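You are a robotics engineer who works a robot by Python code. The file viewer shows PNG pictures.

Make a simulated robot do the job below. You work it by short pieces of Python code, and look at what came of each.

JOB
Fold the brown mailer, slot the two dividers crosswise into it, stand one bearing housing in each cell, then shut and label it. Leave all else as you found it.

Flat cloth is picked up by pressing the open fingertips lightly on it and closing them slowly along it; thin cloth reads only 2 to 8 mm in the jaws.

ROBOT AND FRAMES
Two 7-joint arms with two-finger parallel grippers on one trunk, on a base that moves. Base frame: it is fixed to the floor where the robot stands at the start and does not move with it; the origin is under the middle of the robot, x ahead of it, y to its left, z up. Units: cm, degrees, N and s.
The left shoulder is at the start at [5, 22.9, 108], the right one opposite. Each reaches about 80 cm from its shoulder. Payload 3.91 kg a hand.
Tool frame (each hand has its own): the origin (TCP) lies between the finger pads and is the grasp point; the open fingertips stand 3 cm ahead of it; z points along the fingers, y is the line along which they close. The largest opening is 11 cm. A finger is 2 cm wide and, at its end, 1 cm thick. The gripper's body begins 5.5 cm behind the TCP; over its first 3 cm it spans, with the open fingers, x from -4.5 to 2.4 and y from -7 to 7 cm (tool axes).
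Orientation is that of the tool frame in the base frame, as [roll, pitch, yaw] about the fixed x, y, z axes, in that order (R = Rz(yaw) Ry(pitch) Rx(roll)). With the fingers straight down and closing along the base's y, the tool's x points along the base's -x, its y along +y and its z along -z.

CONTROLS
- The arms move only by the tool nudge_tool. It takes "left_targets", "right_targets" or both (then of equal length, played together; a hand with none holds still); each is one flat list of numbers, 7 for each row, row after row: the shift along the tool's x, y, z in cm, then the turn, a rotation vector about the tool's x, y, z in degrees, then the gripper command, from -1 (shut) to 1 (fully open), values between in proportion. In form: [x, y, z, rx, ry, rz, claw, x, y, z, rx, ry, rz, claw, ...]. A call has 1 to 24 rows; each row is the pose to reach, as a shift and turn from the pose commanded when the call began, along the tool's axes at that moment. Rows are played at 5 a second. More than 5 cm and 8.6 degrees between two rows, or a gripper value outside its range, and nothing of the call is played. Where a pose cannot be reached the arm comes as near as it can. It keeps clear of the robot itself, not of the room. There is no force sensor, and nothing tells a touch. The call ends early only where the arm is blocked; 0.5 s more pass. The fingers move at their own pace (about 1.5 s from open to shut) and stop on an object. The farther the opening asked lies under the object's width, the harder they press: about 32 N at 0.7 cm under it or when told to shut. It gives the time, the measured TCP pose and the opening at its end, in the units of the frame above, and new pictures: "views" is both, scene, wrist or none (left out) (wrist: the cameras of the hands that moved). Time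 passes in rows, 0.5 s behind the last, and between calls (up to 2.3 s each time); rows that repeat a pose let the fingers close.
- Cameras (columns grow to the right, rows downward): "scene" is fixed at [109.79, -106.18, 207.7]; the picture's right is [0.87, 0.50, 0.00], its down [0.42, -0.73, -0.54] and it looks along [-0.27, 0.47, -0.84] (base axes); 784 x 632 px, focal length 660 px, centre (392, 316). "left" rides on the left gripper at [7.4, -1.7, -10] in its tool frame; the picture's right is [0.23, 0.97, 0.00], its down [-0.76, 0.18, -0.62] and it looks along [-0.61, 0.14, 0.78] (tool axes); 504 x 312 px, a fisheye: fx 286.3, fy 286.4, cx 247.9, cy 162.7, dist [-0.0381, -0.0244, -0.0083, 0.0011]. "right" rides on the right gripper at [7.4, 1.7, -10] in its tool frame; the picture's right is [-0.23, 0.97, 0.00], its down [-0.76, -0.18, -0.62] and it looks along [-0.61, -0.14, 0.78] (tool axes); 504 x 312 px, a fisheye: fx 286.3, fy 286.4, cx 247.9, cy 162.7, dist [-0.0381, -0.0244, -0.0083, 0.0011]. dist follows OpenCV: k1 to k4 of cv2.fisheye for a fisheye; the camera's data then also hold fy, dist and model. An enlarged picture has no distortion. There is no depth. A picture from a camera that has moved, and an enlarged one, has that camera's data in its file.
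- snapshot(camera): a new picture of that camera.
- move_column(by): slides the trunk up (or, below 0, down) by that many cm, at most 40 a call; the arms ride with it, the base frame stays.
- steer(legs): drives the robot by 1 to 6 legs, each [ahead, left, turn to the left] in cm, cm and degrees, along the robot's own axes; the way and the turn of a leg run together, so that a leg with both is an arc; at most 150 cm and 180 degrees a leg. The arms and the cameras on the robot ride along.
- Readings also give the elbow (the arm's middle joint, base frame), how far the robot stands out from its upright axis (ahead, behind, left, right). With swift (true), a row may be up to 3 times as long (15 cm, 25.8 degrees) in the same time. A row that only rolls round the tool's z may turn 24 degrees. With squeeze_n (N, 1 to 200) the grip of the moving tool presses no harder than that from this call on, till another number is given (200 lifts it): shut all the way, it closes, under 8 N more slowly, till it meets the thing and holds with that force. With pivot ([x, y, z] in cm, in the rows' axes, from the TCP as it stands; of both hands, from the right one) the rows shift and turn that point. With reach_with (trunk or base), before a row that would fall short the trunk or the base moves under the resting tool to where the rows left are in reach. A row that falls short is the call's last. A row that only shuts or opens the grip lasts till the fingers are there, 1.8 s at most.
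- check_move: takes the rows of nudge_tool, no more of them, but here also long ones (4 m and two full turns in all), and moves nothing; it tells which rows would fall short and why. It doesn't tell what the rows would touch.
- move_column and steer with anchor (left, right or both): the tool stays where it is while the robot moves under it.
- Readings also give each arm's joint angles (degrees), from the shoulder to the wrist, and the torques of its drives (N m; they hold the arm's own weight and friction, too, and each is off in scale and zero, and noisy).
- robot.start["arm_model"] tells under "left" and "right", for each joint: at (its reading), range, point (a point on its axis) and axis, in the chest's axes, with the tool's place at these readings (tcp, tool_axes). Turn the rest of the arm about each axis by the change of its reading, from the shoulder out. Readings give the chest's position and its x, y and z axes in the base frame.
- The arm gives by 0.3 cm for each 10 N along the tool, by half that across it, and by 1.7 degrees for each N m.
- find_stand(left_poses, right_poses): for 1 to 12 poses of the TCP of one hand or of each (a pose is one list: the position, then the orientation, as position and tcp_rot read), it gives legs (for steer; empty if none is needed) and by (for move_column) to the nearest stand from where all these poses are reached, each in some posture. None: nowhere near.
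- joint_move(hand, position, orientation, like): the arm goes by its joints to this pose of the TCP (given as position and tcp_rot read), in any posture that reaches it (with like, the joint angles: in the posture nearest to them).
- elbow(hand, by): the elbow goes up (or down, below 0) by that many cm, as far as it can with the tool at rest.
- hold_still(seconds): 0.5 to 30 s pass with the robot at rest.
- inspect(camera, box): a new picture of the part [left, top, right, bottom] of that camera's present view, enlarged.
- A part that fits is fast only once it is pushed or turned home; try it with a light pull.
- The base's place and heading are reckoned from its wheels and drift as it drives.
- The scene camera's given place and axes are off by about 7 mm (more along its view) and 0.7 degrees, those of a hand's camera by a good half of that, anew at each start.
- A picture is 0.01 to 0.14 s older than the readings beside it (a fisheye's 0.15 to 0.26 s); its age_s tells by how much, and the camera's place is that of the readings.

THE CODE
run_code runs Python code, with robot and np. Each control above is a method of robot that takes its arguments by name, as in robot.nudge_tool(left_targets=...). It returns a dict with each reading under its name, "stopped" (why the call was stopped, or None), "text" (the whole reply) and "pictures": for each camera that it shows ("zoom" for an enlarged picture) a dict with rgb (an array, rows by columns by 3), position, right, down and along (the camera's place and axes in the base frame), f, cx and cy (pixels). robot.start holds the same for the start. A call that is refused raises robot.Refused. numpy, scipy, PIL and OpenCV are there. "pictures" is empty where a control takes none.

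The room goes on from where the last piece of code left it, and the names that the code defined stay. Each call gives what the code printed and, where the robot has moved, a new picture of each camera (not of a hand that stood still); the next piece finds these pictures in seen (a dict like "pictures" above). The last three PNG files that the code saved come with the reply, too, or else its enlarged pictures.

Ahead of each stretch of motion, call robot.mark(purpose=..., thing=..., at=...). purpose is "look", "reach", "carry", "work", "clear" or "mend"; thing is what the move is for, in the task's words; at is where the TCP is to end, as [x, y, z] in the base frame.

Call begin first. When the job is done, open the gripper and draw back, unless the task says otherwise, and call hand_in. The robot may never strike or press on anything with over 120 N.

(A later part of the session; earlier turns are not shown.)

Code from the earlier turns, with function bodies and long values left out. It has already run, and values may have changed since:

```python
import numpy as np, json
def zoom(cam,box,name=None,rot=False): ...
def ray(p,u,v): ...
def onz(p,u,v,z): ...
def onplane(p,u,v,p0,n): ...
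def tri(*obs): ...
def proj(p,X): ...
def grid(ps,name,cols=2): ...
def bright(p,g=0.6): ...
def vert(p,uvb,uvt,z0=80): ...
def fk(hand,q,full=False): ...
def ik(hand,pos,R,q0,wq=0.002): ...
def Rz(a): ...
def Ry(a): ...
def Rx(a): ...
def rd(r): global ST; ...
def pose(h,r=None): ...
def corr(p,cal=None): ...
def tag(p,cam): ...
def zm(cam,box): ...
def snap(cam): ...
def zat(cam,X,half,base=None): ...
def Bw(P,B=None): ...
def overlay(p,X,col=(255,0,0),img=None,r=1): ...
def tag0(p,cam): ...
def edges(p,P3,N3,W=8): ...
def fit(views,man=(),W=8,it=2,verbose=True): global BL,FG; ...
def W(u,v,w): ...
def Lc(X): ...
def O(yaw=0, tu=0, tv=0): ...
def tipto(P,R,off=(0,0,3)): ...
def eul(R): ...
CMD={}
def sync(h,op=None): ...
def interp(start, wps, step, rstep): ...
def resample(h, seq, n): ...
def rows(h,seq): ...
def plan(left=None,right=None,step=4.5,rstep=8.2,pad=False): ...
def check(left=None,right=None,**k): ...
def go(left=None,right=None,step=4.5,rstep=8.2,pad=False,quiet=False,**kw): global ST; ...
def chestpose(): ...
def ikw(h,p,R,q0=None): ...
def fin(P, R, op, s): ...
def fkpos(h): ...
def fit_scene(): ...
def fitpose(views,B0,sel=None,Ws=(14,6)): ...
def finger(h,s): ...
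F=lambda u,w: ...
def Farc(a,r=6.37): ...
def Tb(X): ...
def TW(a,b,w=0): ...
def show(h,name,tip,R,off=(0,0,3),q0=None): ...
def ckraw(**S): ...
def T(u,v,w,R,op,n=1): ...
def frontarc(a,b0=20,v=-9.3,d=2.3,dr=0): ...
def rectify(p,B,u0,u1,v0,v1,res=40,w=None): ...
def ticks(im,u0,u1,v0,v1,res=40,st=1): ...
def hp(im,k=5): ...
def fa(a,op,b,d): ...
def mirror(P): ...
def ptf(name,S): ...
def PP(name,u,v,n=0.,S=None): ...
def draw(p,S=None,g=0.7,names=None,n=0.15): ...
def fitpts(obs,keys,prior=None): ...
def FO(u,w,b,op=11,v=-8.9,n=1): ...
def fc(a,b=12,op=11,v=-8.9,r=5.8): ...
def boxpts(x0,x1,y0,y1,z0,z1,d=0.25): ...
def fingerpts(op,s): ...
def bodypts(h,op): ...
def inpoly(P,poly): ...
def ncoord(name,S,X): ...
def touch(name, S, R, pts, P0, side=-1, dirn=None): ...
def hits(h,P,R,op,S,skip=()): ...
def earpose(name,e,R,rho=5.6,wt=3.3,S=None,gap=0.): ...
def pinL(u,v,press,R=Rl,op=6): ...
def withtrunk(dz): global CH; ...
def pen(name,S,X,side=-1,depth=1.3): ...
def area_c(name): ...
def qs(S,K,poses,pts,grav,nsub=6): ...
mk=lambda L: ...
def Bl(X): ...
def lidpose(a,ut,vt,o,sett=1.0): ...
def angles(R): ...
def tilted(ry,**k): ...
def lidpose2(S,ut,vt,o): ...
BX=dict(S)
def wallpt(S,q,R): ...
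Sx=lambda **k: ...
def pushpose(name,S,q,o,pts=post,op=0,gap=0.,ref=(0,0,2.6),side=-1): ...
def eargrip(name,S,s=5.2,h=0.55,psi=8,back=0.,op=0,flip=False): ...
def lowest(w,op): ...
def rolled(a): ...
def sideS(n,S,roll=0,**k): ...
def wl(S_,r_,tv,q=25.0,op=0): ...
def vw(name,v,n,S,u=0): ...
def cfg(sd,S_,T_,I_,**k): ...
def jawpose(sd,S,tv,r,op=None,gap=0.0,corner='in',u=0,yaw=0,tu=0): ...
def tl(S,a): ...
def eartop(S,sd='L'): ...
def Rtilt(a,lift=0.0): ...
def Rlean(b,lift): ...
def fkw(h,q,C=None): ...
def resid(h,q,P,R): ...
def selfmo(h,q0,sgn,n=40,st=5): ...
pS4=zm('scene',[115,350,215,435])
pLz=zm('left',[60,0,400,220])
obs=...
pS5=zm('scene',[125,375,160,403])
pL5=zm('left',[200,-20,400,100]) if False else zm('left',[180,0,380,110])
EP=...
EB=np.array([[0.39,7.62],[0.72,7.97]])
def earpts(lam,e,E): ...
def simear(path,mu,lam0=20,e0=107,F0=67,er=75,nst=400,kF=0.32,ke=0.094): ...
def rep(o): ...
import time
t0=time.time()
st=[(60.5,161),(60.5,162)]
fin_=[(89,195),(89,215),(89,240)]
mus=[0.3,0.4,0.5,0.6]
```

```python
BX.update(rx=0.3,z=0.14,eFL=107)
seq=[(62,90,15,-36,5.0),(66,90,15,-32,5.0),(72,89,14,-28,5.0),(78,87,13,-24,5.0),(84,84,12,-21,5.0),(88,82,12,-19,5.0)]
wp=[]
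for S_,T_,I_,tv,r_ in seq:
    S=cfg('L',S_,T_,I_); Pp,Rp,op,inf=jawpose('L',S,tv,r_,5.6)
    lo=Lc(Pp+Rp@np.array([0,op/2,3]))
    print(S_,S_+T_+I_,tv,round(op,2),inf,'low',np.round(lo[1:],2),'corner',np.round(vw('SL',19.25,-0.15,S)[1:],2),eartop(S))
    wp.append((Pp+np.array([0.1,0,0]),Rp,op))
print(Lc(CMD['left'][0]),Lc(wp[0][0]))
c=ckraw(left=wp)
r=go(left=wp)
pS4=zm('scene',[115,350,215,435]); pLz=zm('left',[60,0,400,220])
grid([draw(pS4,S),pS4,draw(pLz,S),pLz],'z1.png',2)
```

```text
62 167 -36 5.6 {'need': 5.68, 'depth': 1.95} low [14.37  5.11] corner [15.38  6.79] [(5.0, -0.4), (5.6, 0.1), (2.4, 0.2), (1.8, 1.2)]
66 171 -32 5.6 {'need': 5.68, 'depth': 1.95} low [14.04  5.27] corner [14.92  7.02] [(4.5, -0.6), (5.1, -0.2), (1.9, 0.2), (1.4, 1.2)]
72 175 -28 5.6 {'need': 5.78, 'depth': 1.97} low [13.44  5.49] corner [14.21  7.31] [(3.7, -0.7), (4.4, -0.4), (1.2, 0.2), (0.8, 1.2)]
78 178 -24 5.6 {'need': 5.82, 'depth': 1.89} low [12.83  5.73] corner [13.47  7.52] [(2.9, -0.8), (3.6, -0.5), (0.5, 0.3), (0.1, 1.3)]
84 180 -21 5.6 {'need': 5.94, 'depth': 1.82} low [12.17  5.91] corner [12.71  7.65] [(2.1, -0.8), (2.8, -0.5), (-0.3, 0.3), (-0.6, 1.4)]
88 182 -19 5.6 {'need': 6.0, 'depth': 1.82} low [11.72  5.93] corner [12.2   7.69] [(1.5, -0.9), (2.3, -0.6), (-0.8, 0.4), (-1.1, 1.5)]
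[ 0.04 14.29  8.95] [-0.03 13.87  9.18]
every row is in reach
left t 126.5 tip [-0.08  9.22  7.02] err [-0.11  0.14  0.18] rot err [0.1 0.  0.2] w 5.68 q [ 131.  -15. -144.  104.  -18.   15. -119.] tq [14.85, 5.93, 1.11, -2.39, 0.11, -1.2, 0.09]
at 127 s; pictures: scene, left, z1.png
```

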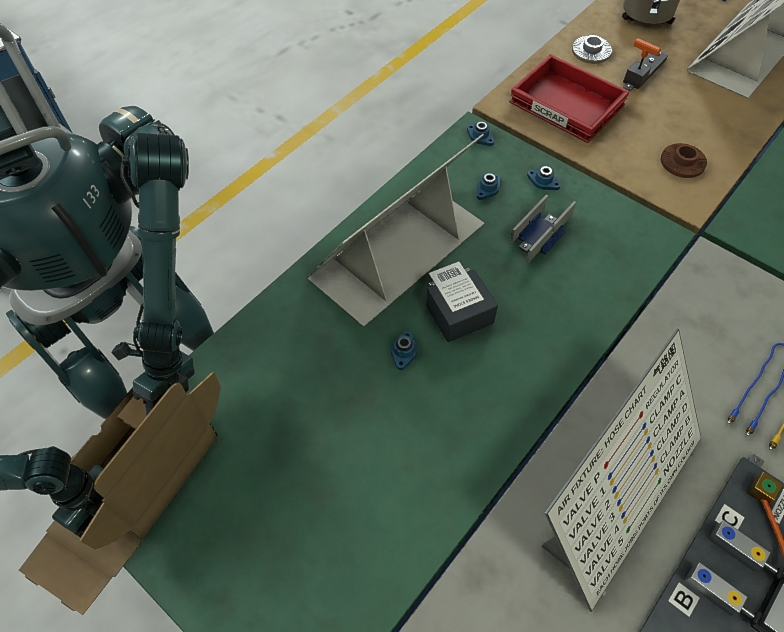

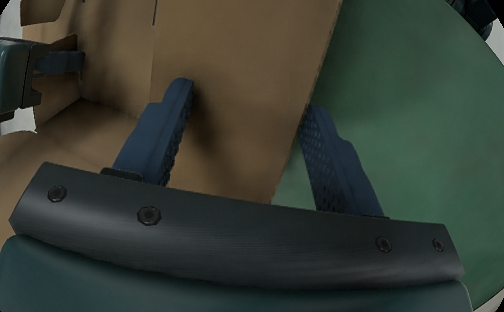

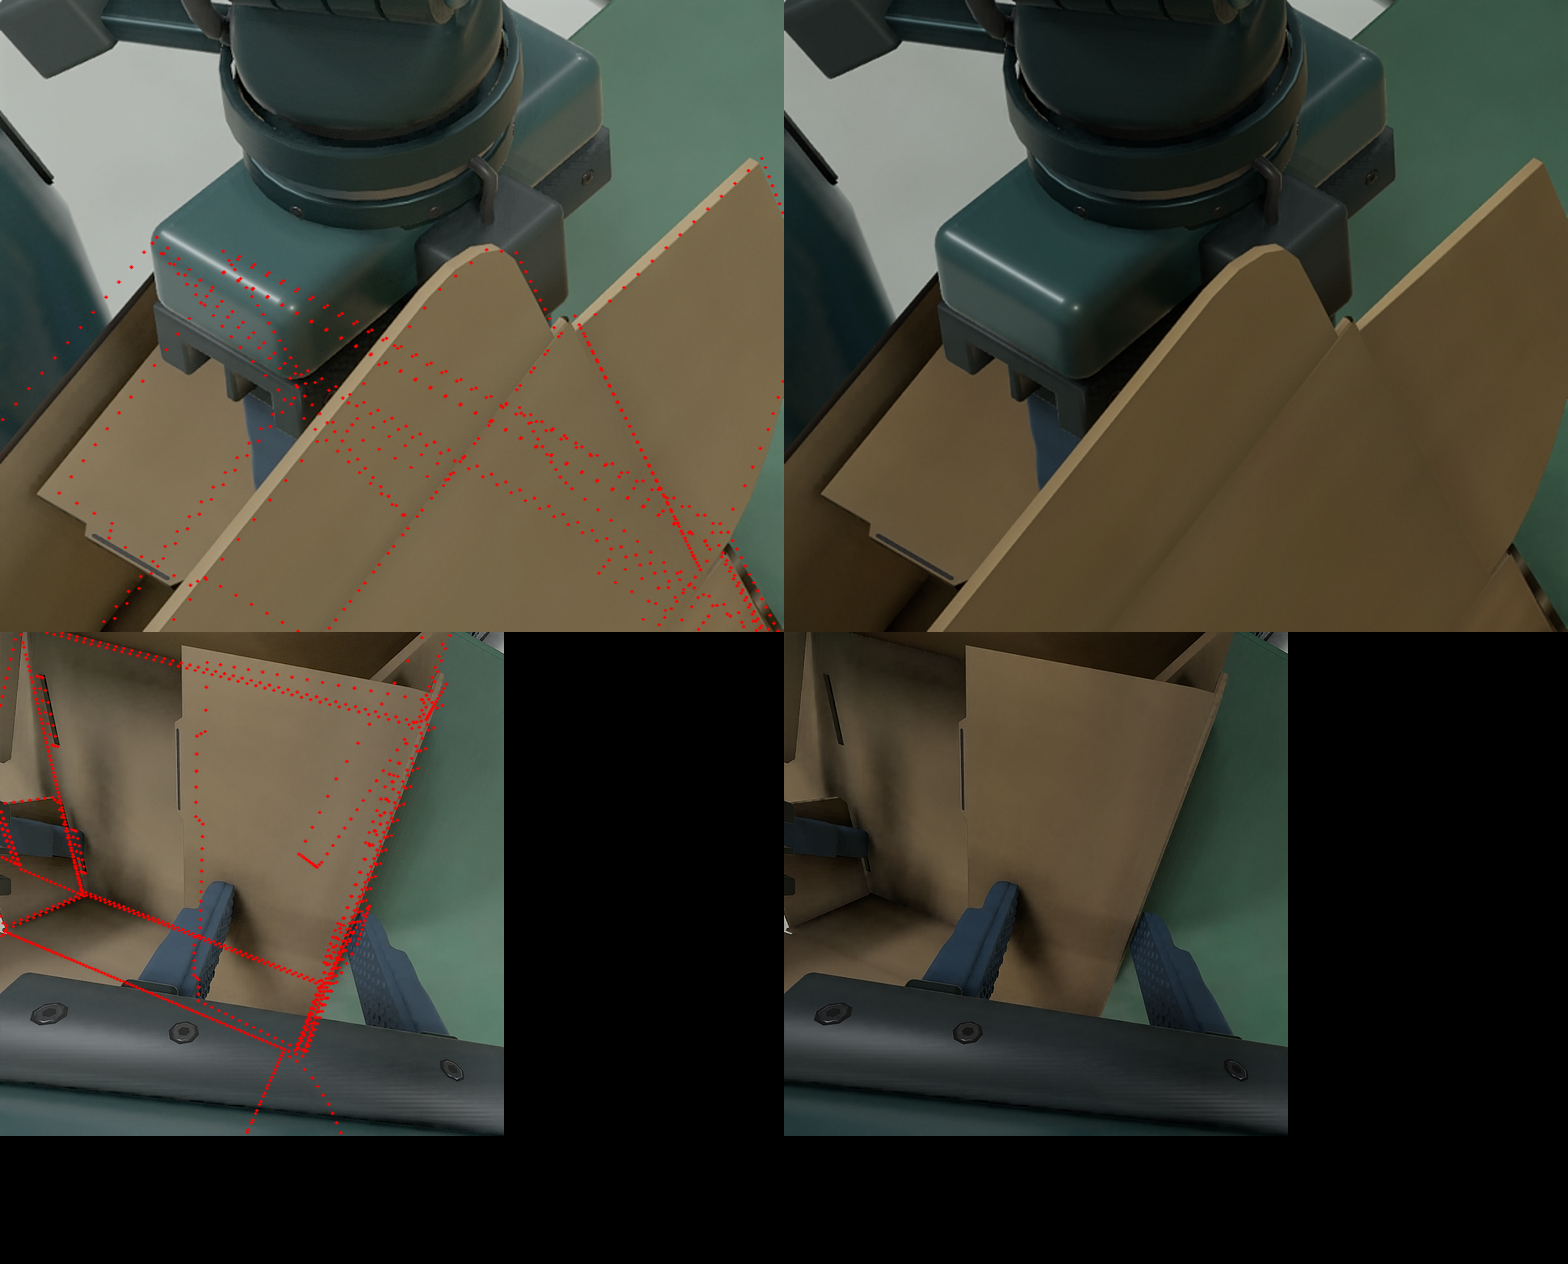

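```python
pS6=zm('scene',[70,370,190,470]); pL5=zm('left',[250,0,400,90])
grid([pS6,pL5],'z1.png',2)
obs=[(pS4,'IL',(-7.8,26.95,-0.15),(38,493)),(pS4,'IL',(-5.8,27.3,0),(86,537)),(pS4,'WL',(29.2,17.12,0),(753,162)),
(pLz,'IL',(-7.8,26.95,-0.15),(182,14)),(pLz,'IL',(-8.1,19.88,-0.15),(420,60)),(pLz,'SL',(-8.5,19.25,0),(440,42)),(pLz,'IL',(-5.8,27.3,-0.15),(176,91)),(pLz,'base',(8.18,-11.6,0.15),(85,262))]
BX.update(SL=88,TL=80,IL=12,F=80)
fitpts(obs,['yaw','rx','SL','TL','IL'])
for F_ in (75,80,85):
    S=Sx(F=F_); print(F_,np.round(proj(corr(pS4),np.array([PP('F',-15.57,v,0,S) for v in (11.58,10,4,2)]))).tolist(), np.round(proj(corr(pS6),np.array([PP('F',-15.57,v,0,S) for v in (1.3,-1.3)]))).tolist())
for e in (110,120,130,140):
    S=Sx(eFL=e); X=np.array([PP('eFL',-15.4,11.58,0,S),PP('eFL',-15.33,12.6,0,S),PP('eFL',-15.27,13.6,0,S),PP('eFL',-15.05,17.05,0,S)])
    print(e,np.round(proj(corr(pLz),X)).tolist(),eartop(S))
```

```text
{'yaw': np.float64(1.67), 'rx': np.float64(0.93), 'SL': np.float64(89.47), 'TL': np.float64(112.26), 'IL': np.float64(-26.76)} res cm [ 0.   -0.16  0.11 -0.08  0.06 -0.11  0.02  0.15 -0.28 -0.09  0.03 -0.01 -0.07  0.3   0.15 -0.04]
75 [[158.0, 243.0], [120.0, 290.0], [-29.0, 472.0], [-80.0, 535.0]] [[197.0, 347.0], [139.0, 417.0]]
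80 [[174.0, 251.0], [136.0, 298.0], [-13.0, 480.0], [-64.0, 543.0]] [[210.0, 354.0], [153.0, 425.0]]
85 [[191.0, 259.0], [153.0, 306.0], [4.0, 489.0], [-47.0, 552.0]] [[225.0, 362.0], [167.0, 433.0]]
110 [[445.0, -14.0], [415.0, 34.0], [390.0, 75.0], [321.0, 184.0]] [(1.7, -0.4), (2.5, 0.5), (-1.0, -0.1), (-1.4, 1.0)]
120 [[445.0, -14.0], [411.0, 29.0], [381.0, 66.0], [302.0, 165.0]] [(2.6, -0.3), (3.7, 0.7), (-1.0, -0.1), (-1.4, 1.0)]
130 [[445.0, -14.0], [407.0, 23.0], [375.0, 55.0], [285.0, 142.0]] [(3.3, -0.1), (4.9, 0.9), (-1.0, -0.1), (-1.4, 1.0)]
140 [[445.0, -14.0], [405.0, 16.0], [370.0, 42.0], [272.0, 114.0]] [(4.0, 0.1), (5.8, 1.2), (-1.0, -0.1), (-1.4, 1.0)]
at 127 s; pictures: z1.png
```

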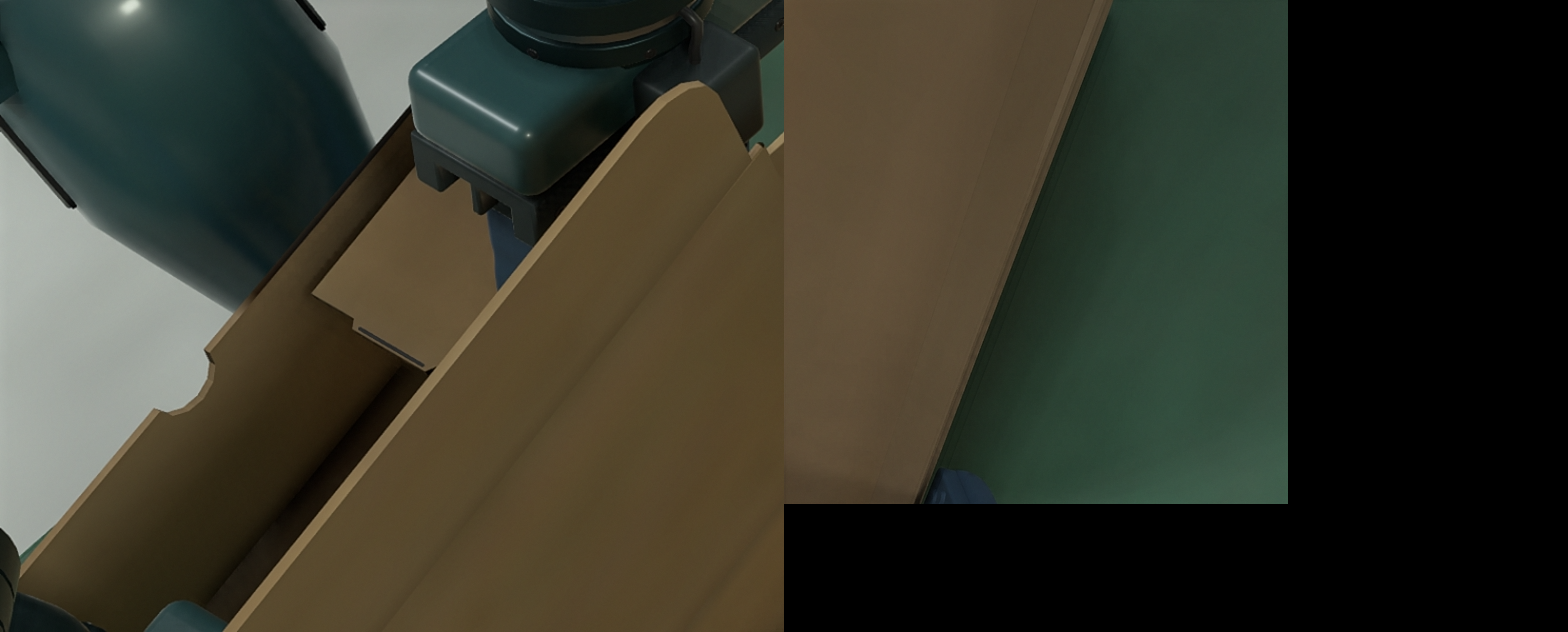

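```python
P0,R0=CMD['left'][0].copy(),CMD['left'][1].copy()
wp=[(P0+np.array([0,0.05,-0.5]),O(0,0,-18),5.6),(P0+np.array([0,0.12,-1.0]),O(0,0,-17),5.6)]
# keep the fingertip line: rotate about the inner fingertip
tipi=P0+R0@np.array([0,-2.8,3])
wp=[(tipi+np.array([0,dv,dz])-O(0,0,tv)@np.array([0,-2.8,3]),O(0,0,tv),5.6) for dv,dz,tv in [(0.03,-0.55,-18),(0.08,-1.1,-17)]]
robot.mark(purpose='work',thing='left side wall of the mailer',at=[float(x) for x in wp[-1][0]])
r=go(left=wp)
pS6=zm('scene',[70,370,190,470]); pLz=zm('left',[60,0,400,220]); pR=snap('right')
for F_ in (80,85,90):
    S=Sx(F=F_); print(F_,np.round(proj(corr(pS6),np.array([PP('F',-15.57,v,0,S) for v in (1.3,-1.3)]))).tolist())
grid([pS6,pLz,pR],'z1.png',2)
```

```text
left t 127.2 tip [-0.04  9.14  6.53] err [-0.08 -0.01  0.69] rot err [-0.7 -0.2  0.2] w 5.66 q [ 131.  -16. -145.  103.  -18.   15. -118.] tq [9.2, 3.51, -0.59, -0.58, -0.09, -0.26, 0.12]
80 [[210.0, 354.0], [153.0, 425.0]]
85 [[225.0, 362.0], [167.0, 433.0]]
90 [[240.0, 371.0], [183.0, 442.0]]
at 127 s; pictures: scene, left, z1.png
```

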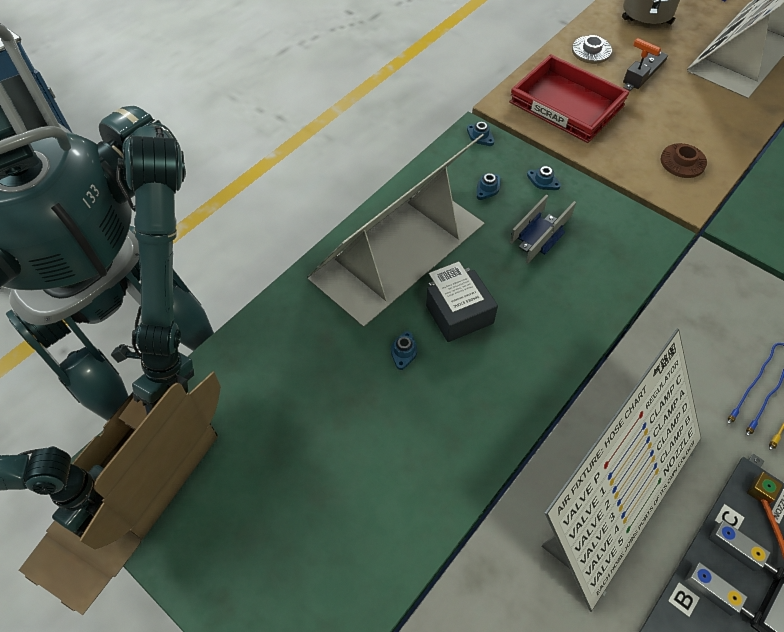

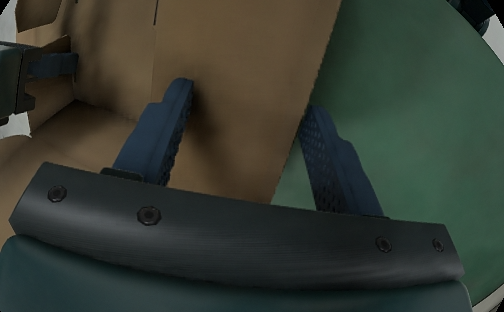

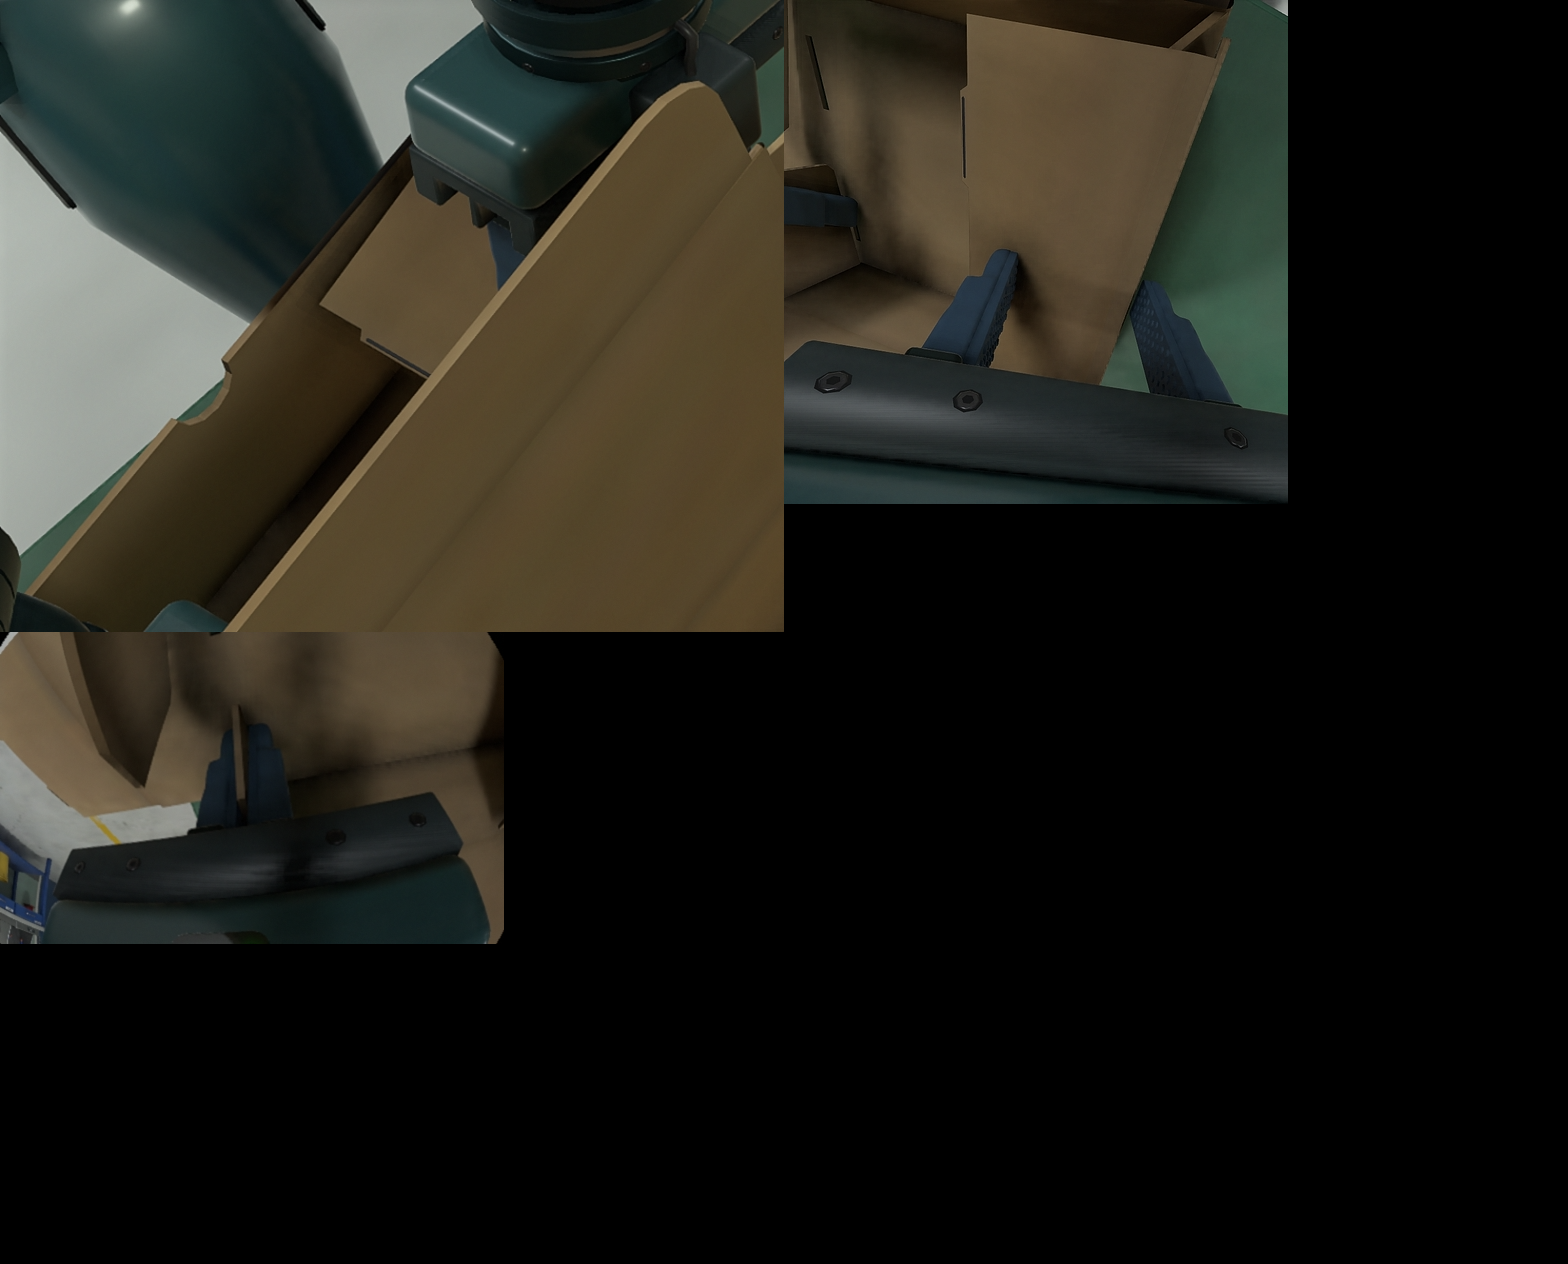

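```python
Rr=O(1.0,17.7,0); print(angles(CMD['right'][1]), angles(Rr))
def TR_(u,v,w,op,n=1,R=None):
    R=Rr if R is None else R
    return (W(u,v,w)-R@np.array([0,0,3.]),R,op,n)
wr=[TR_(3.75,-11.6,0.5,2.0),TR_(3.2,-12.6,1.0,3.5),TR_(0.65,-12.75,1.25,3.5),TR_(0.6,-12.2,1.25,1.6),TR_(0.6,-11.45,1.25,0),TR_(0.6,-11.45,1.25,0)]
print(ckraw(right=[w[:3] for w in wr]))
robot.mark(purpose='mend',thing='right ears of the mailer',at=[float(x) for x in wr[-1][0]])
r=go(right=wr)
pS6=zm('scene',[70,370,190,470]); pLz=zm('left',[0,0,200,140]); pR=zm('right',[130,20,370,210])
grid([pS6,pLz,pR],'z1.png',2)
```

```text
[ 0.  17.5  0. ] [ 1.  17.7  0. ]
every row is in reach
None
right t 128.7 tip [  0.75 -11.4    1.28] err [0.15 0.04 0.03] rot err [ 0.21  0.   -0.08] w 0.27 q [  67.   70.  -87.  119. -118.   64. -138.] tq [7.88, 1.51, 6.65, 2.13, 0.17, -0.49, -0.03]
at 129 s; pictures: scene, right, z1.png
```

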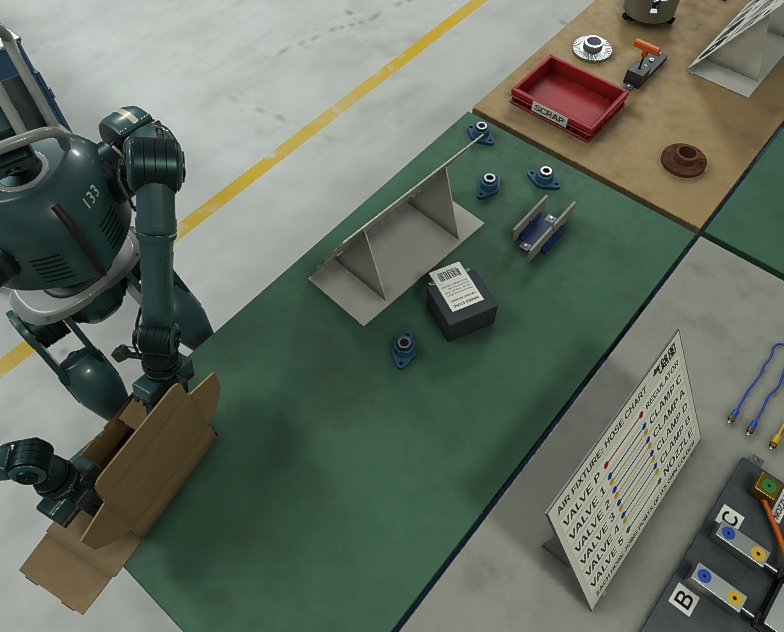

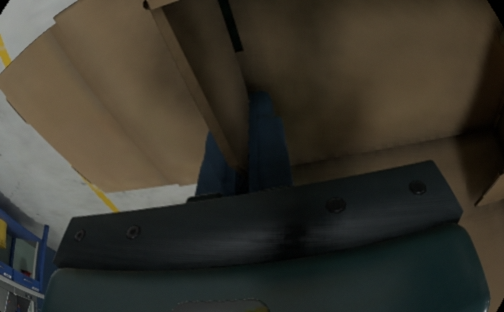

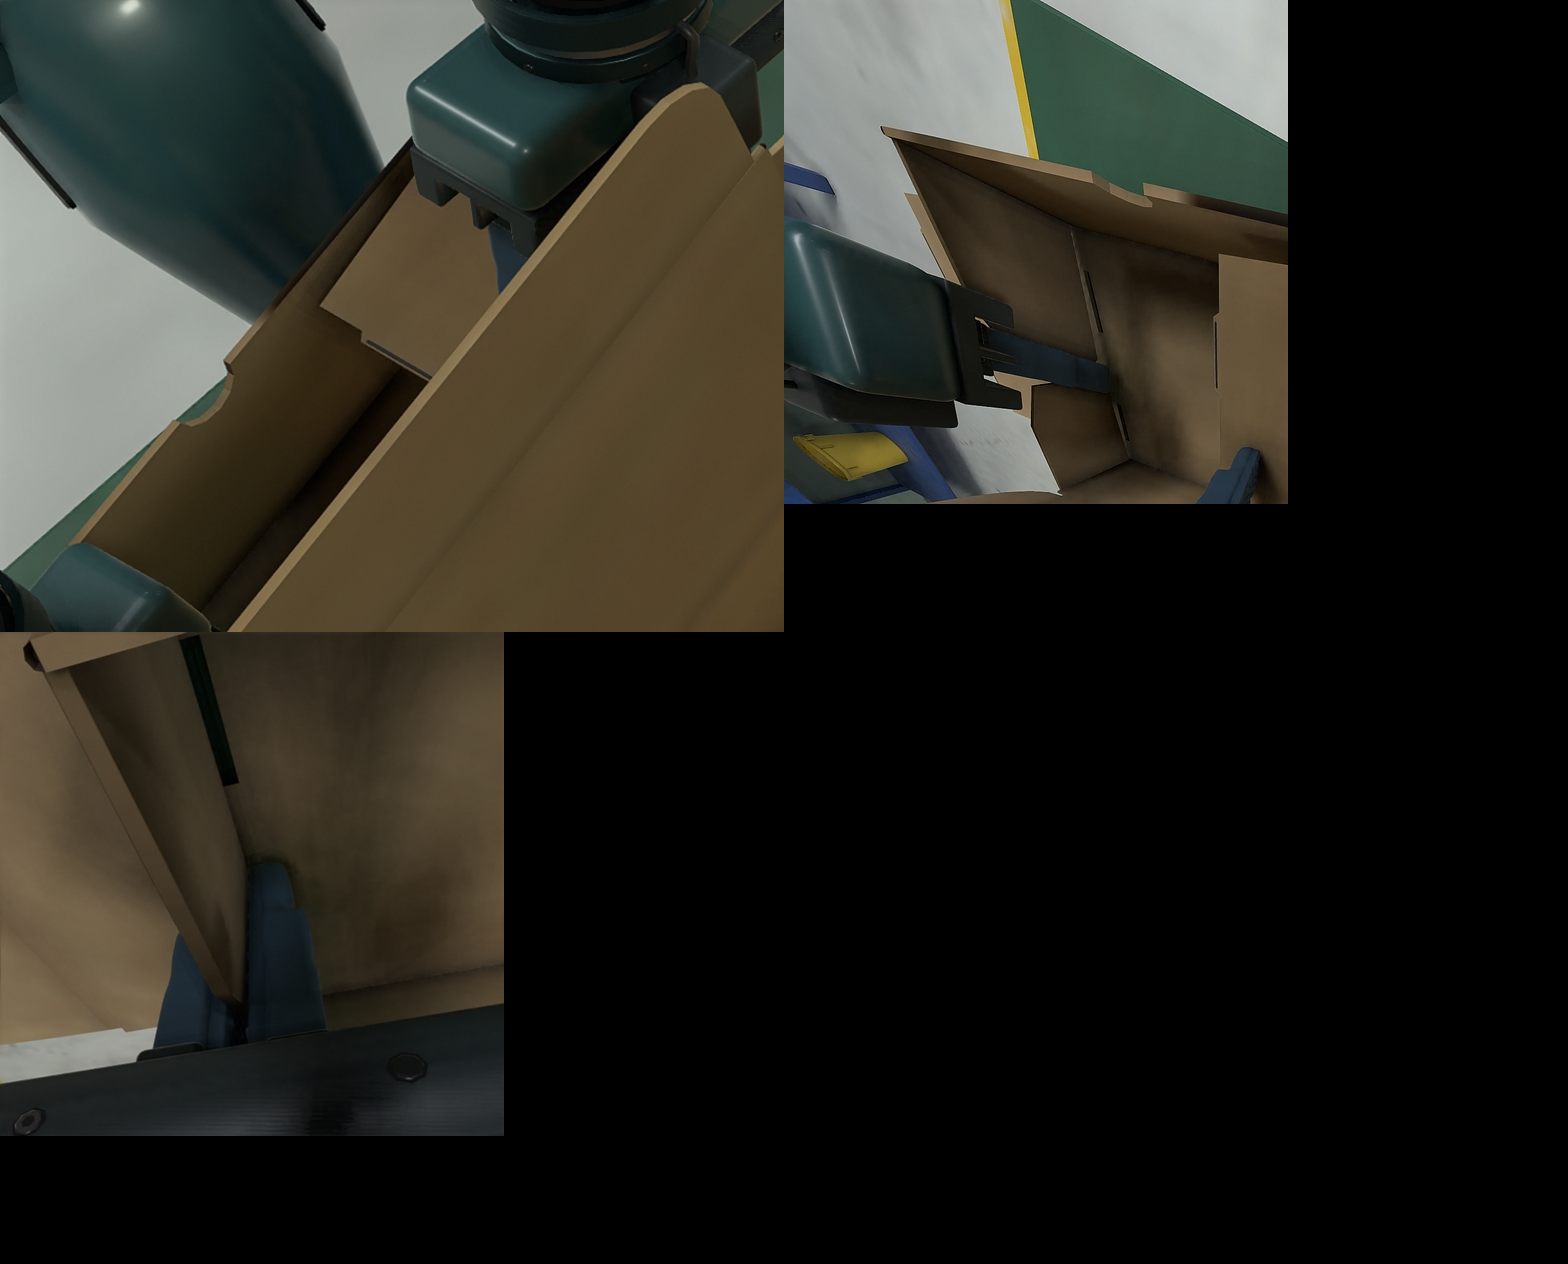

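```python
def Lat(dv,dz,tv,op=5.6): return (tipi+np.array([0,dv,dz])-O(0,0,tv)@np.array([0,-op/2,3]),O(0,0,tv),op)
wl_=[Lat(0.05,-0.3,-18),Lat(0.03,0.25,-19)]
wr=[TR_(0.6,-11.45,1.1,0),TR_(0.6,-11.45,0.65,0)]
robot.mark(purpose='mend',thing='front left ear of the mailer',at=[float(x) for x in wl_[-1][0]])
r=go(left=wl_,right=wr)
pS6=zm('scene',[70,370,190,470]); pLz=zm('left',[60,0,400,220]); pL2=zm('left',[0,0,200,140])
grid([pS6,pLz,pL2],'z1.png',2)
```

```text
left t 129.6 tip [-0.08  9.2   7.13] err [-0.13  0.07  0.04] rot err [ 0.5 -0.2  0.4] w 5.66 q [ 131.  -14. -143.  104.  -23.   15. -114.] tq [15.21, 6.03, 1.87, -2.35, 0.13, -0.97, 0.11]
right t 129.6 tip [  0.6  -11.3    1.25] err [0.   0.12 0.6 ] rot err [0.59 0.11 0.24] w 0.27 q [  67.   70.  -87.  118. -118.   64. -139.] tq [5.43, 1.58, 4.13, 0.56, -0.16, -0.46, -0.02]
at 130 s; pictures: scene, left, z1.png
```

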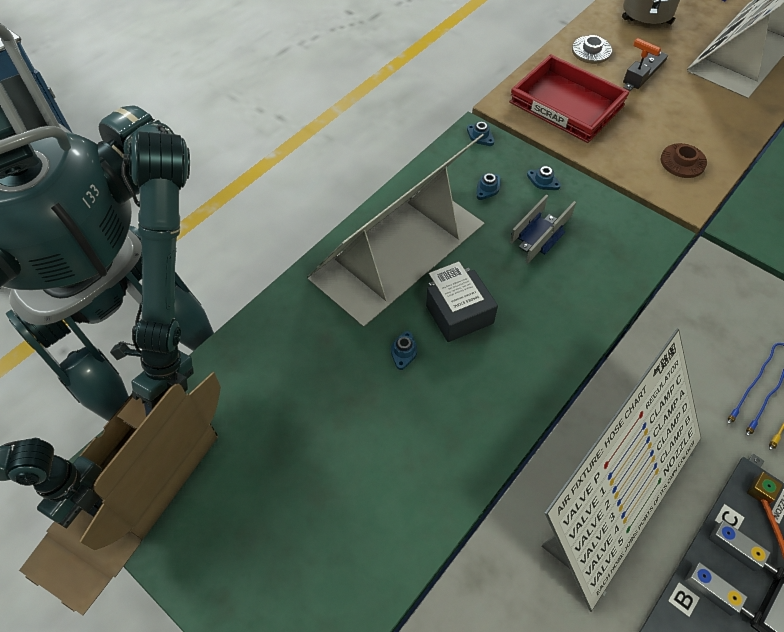

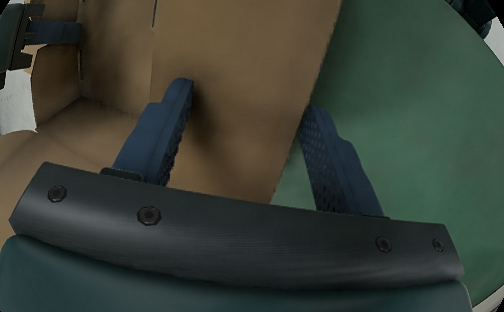

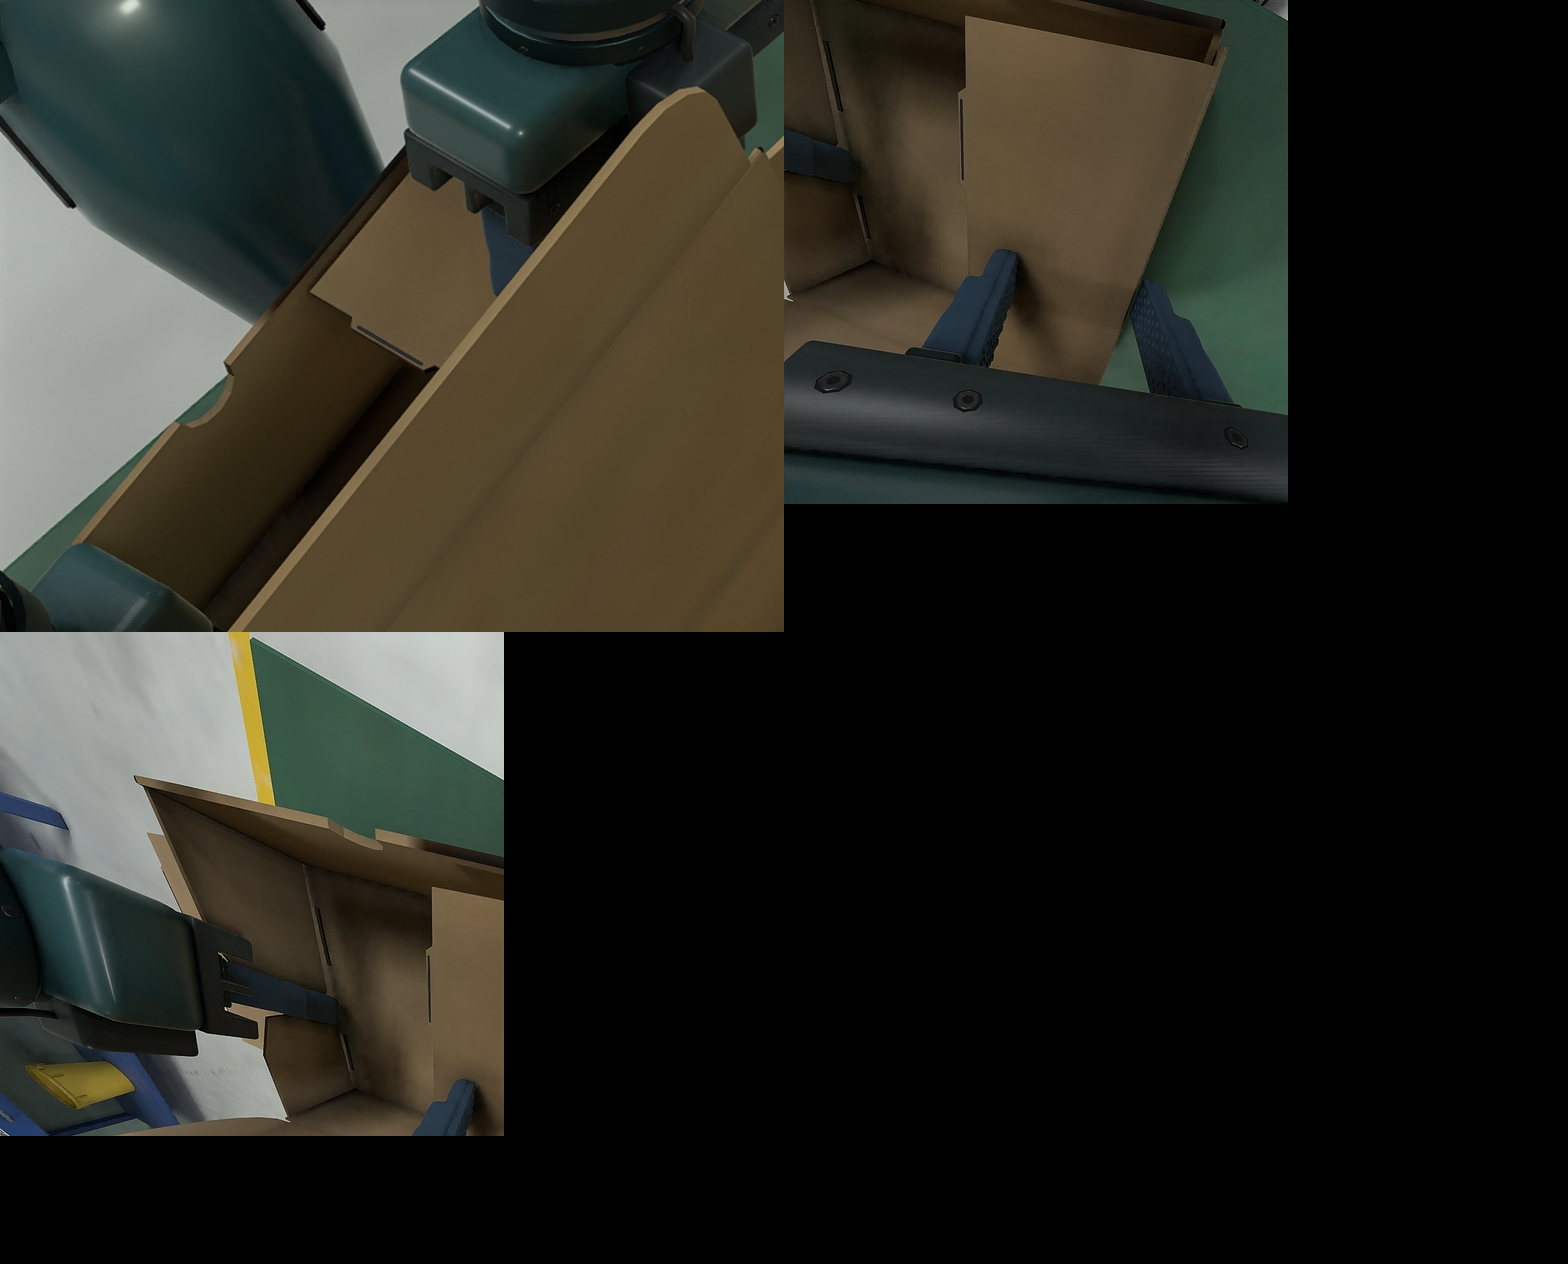

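```python
BX.update(x=44.0,y=-92.95,yaw=1.3,rx=0,ry=0,z=0.08,F=85.5,B=85,eFL=90,eBL=90,eFR=90,eBR=90,SL=89.5,TL=82,IL=5)
seq=[(190,-15),(200,-12),(209,-9.5),(217,-7.5),(225,-5.5),(232,-4),(238,-3),(244,-2),(249,-1),(254,-0.5),(259,0),(264,0),(269,0)]
wp=[]; last=5.6
for D,tv in seq:
    T_=min(90,82+(D-176)*0.2); S=cfg('L',89.5,T_,D-89.5-T_); Pp,Rp,op,inf=jawpose('L',S,tv,4.8,None,gap=0.0,yaw=1.3)
    if last-op<0.33: op=last
    Pp,Rp,op,inf=jawpose('L',S,tv,4.8,op,yaw=1.3); last=op
    lo=Lc(Pp+Rp@np.array([0,op/2,3])); up=Lc(Pp+Rp@np.array([0,-op/2,3]))
    print(D,tv,round(op,2),inf,'outer tip',np.round(lo,2),'inner tip',np.round(up[1:],2),'tab',np.round(vw('IL',27.3,0,S)[1:],2))
    wp.append((Pp+np.array([0.1,0,0]),Rp,op))
print(Lc(CMD['left'][0]+CMD['left'][1]@np.array([0,-2.8,3])))
c=ckraw(left=wp)
```

```text
190 -15 5.6 {'need': 5.68, 'depth': 2.03} outer tip [-0.25 11.89  5.51] inner tip [6.48 6.96] tab [3.93 6.35]
200 -12 5.6 {'need': 5.42, 'depth': 2.54} outer tip [-0.25 12.15  4.96] inner tip [6.67 6.12] tab [4.26 5.08]
209 -9.5 5.09 {'need': 5.09, 'depth': 2.98} outer tip [-0.25 11.98  4.56] inner tip [6.96 5.4 ] tab [4.74 4.  ]
217 -7.5 4.7 {'need': 4.7, 'depth': 3.35} outer tip [-0.24 11.97  4.2 ] inner tip [7.31 4.82] tab [5.31 3.12]
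225 -5.5 4.25 {'need': 4.25, 'depth': 3.68} outer tip [-0.24 11.96  3.89] inner tip [7.73 4.3 ] tab [5.99 2.34]
232 -4 3.82 {'need': 3.82, 'depth': 3.94} outer tip [-0.24 11.96  3.63] inner tip [8.16 3.9 ] tab [6.66 1.74]
238 -3 3.41 {'need': 3.41, 'depth': 4.16} outer tip [-0.24 11.97  3.42] inner tip [8.56 3.59] tab [7.3  1.29]
244 -2 2.98 {'need': 2.98, 'depth': 4.34} outer tip [-0.24 11.97  3.23] inner tip [8.99 3.34] tab [7.98 0.92]
249 -1 2.6 {'need': 2.6, 'depth': 4.47} outer tip [-0.24 11.97  3.11] inner tip [9.37 3.16] tab [8.57 0.66]
254 -0.5 2.21 {'need': 2.21, 'depth': 4.59} outer tip [-0.24 11.97  2.99] inner tip [9.76 3.01] tab [9.19 0.45]
259 0 1.84 {'need': 1.84, 'depth': 4.68} outer tip [-0.24 12.01  2.9 ] inner tip [10.17  2.9 ] tab [9.82 0.3 ]
264 0 1.43 {'need': 1.43, 'depth': 4.75} outer tip [-0.24 12.01  2.83] inner tip [10.58  2.83] tab [10.46  0.21]
269 0 1.01 {'need': 1.01, 'depth': 4.79} outer tip [-0.24 12.01  2.79] inner tip [11.    2.79] tab [11.1   0.17]
[0.03 6.46 8.  ]
every row is in reach
at 130 s; pictures: scene
```

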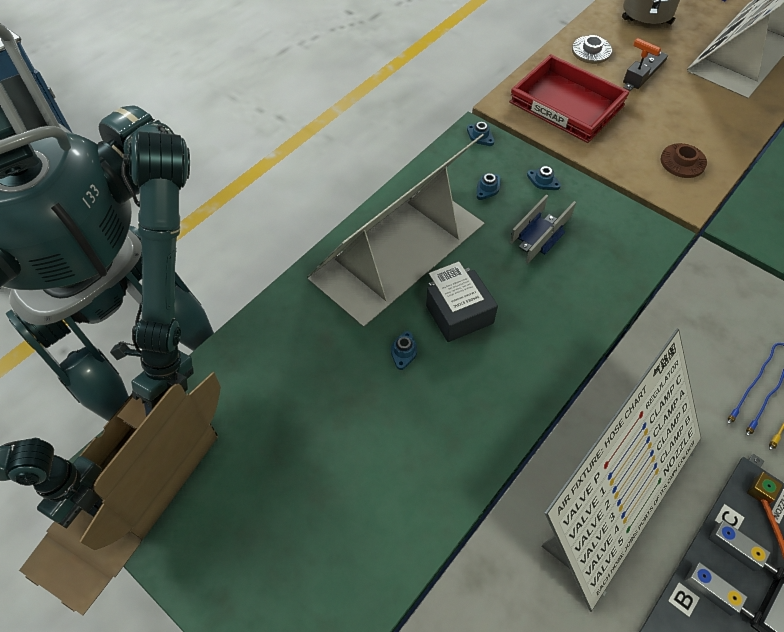

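```python
robot.mark(purpose='work',thing='left inner wall of the mailer',at=[float(x) for x in wp[-1][0]])
r=go(left=wp[:9])
S=cfg('L',89.5,90,249-179.5)
pLz=zm('left',[100,0,400,220]); pR=zm('right',[330,0,504,220]); pS6=zm('scene',[70,370,190,470])
grid([draw(pLz,S),pLz,pR,pS6],'z1.png',2)
```

```text
left t 131.8 tip [-0.17 10.63  3.39] err [-0.06 -0.03  0.26] rot err [-0.1   0.08 -0.1 ] w 2.53 q [ 122.  -19. -140.   92.  -42.   38.  -95.] tq [12.37, 5.07, 0.84, -1.12, 0.01, -0.36, 0.16]
at 132 s; pictures: scene, left, z1.png
```

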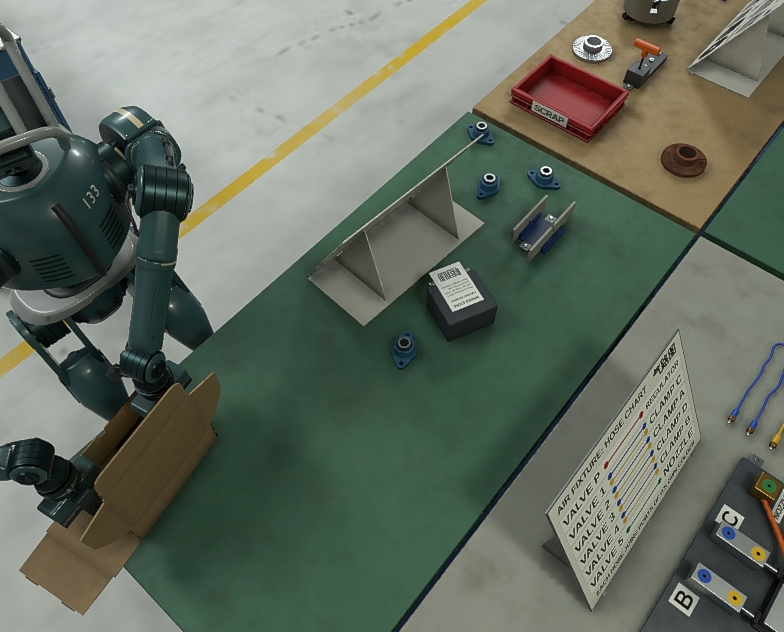

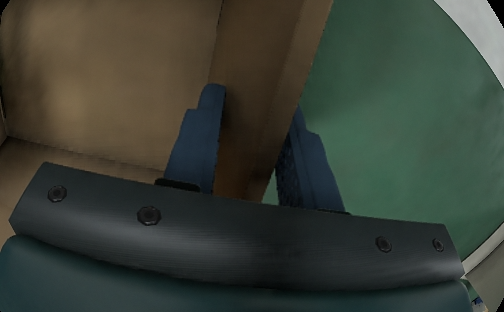

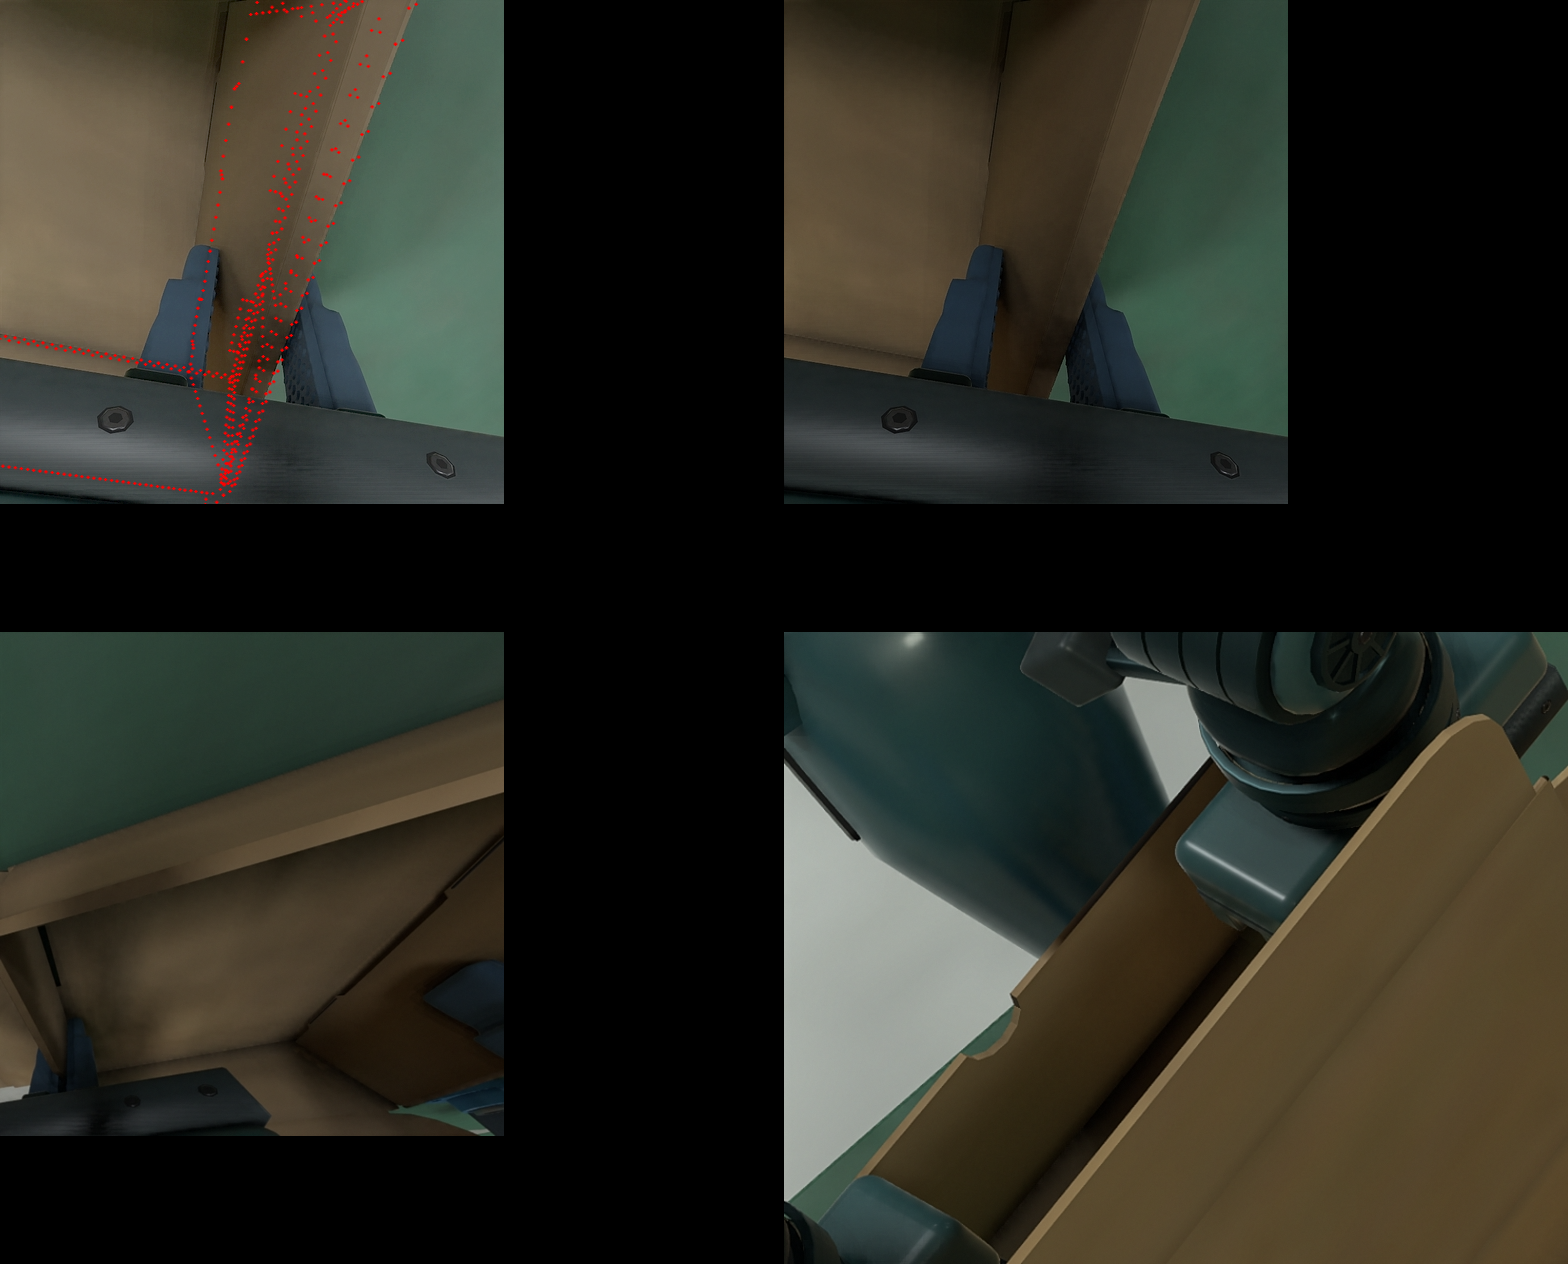

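```python
Rl=O(1.3,0,0)
def TL_(u,v,w,op,n=1,R=None):
    R=Rl if R is None else R
    return (W(u,v,w)-R@np.array([0,0,3.]),R,op,n)
wl_=[TL_(-0.13,12.02-o/2,z,o) for o,z in [(2.2,3.3),(1.83,3.45),(1.45,3.5),(1.08,3.45)]]+[TL_(-0.13,11.55,3.1,0.72),TL_(-0.13,11.55,2.6,0.72)]
r=go(left=wl_)
pLz=zm('left',[100,0,400,220]); pR=zm('right',[400,0,504,160])
grid([pLz,pR],'z1.png',2)
```

```text
left t 133.3 tip [-0.19 11.14  3.61] err [-0.07 -0.35  1.01] rot err [-1.2  -0.23 -0.1 ] w 2.05 q [ 118.  -13. -135.   94.  -54.   42.  -88.] tq [9.11, 2.96, -2.11, 1.42, -0.12, 1.53, 0.18]
at 133 s; pictures: scene, left, z1.png
```

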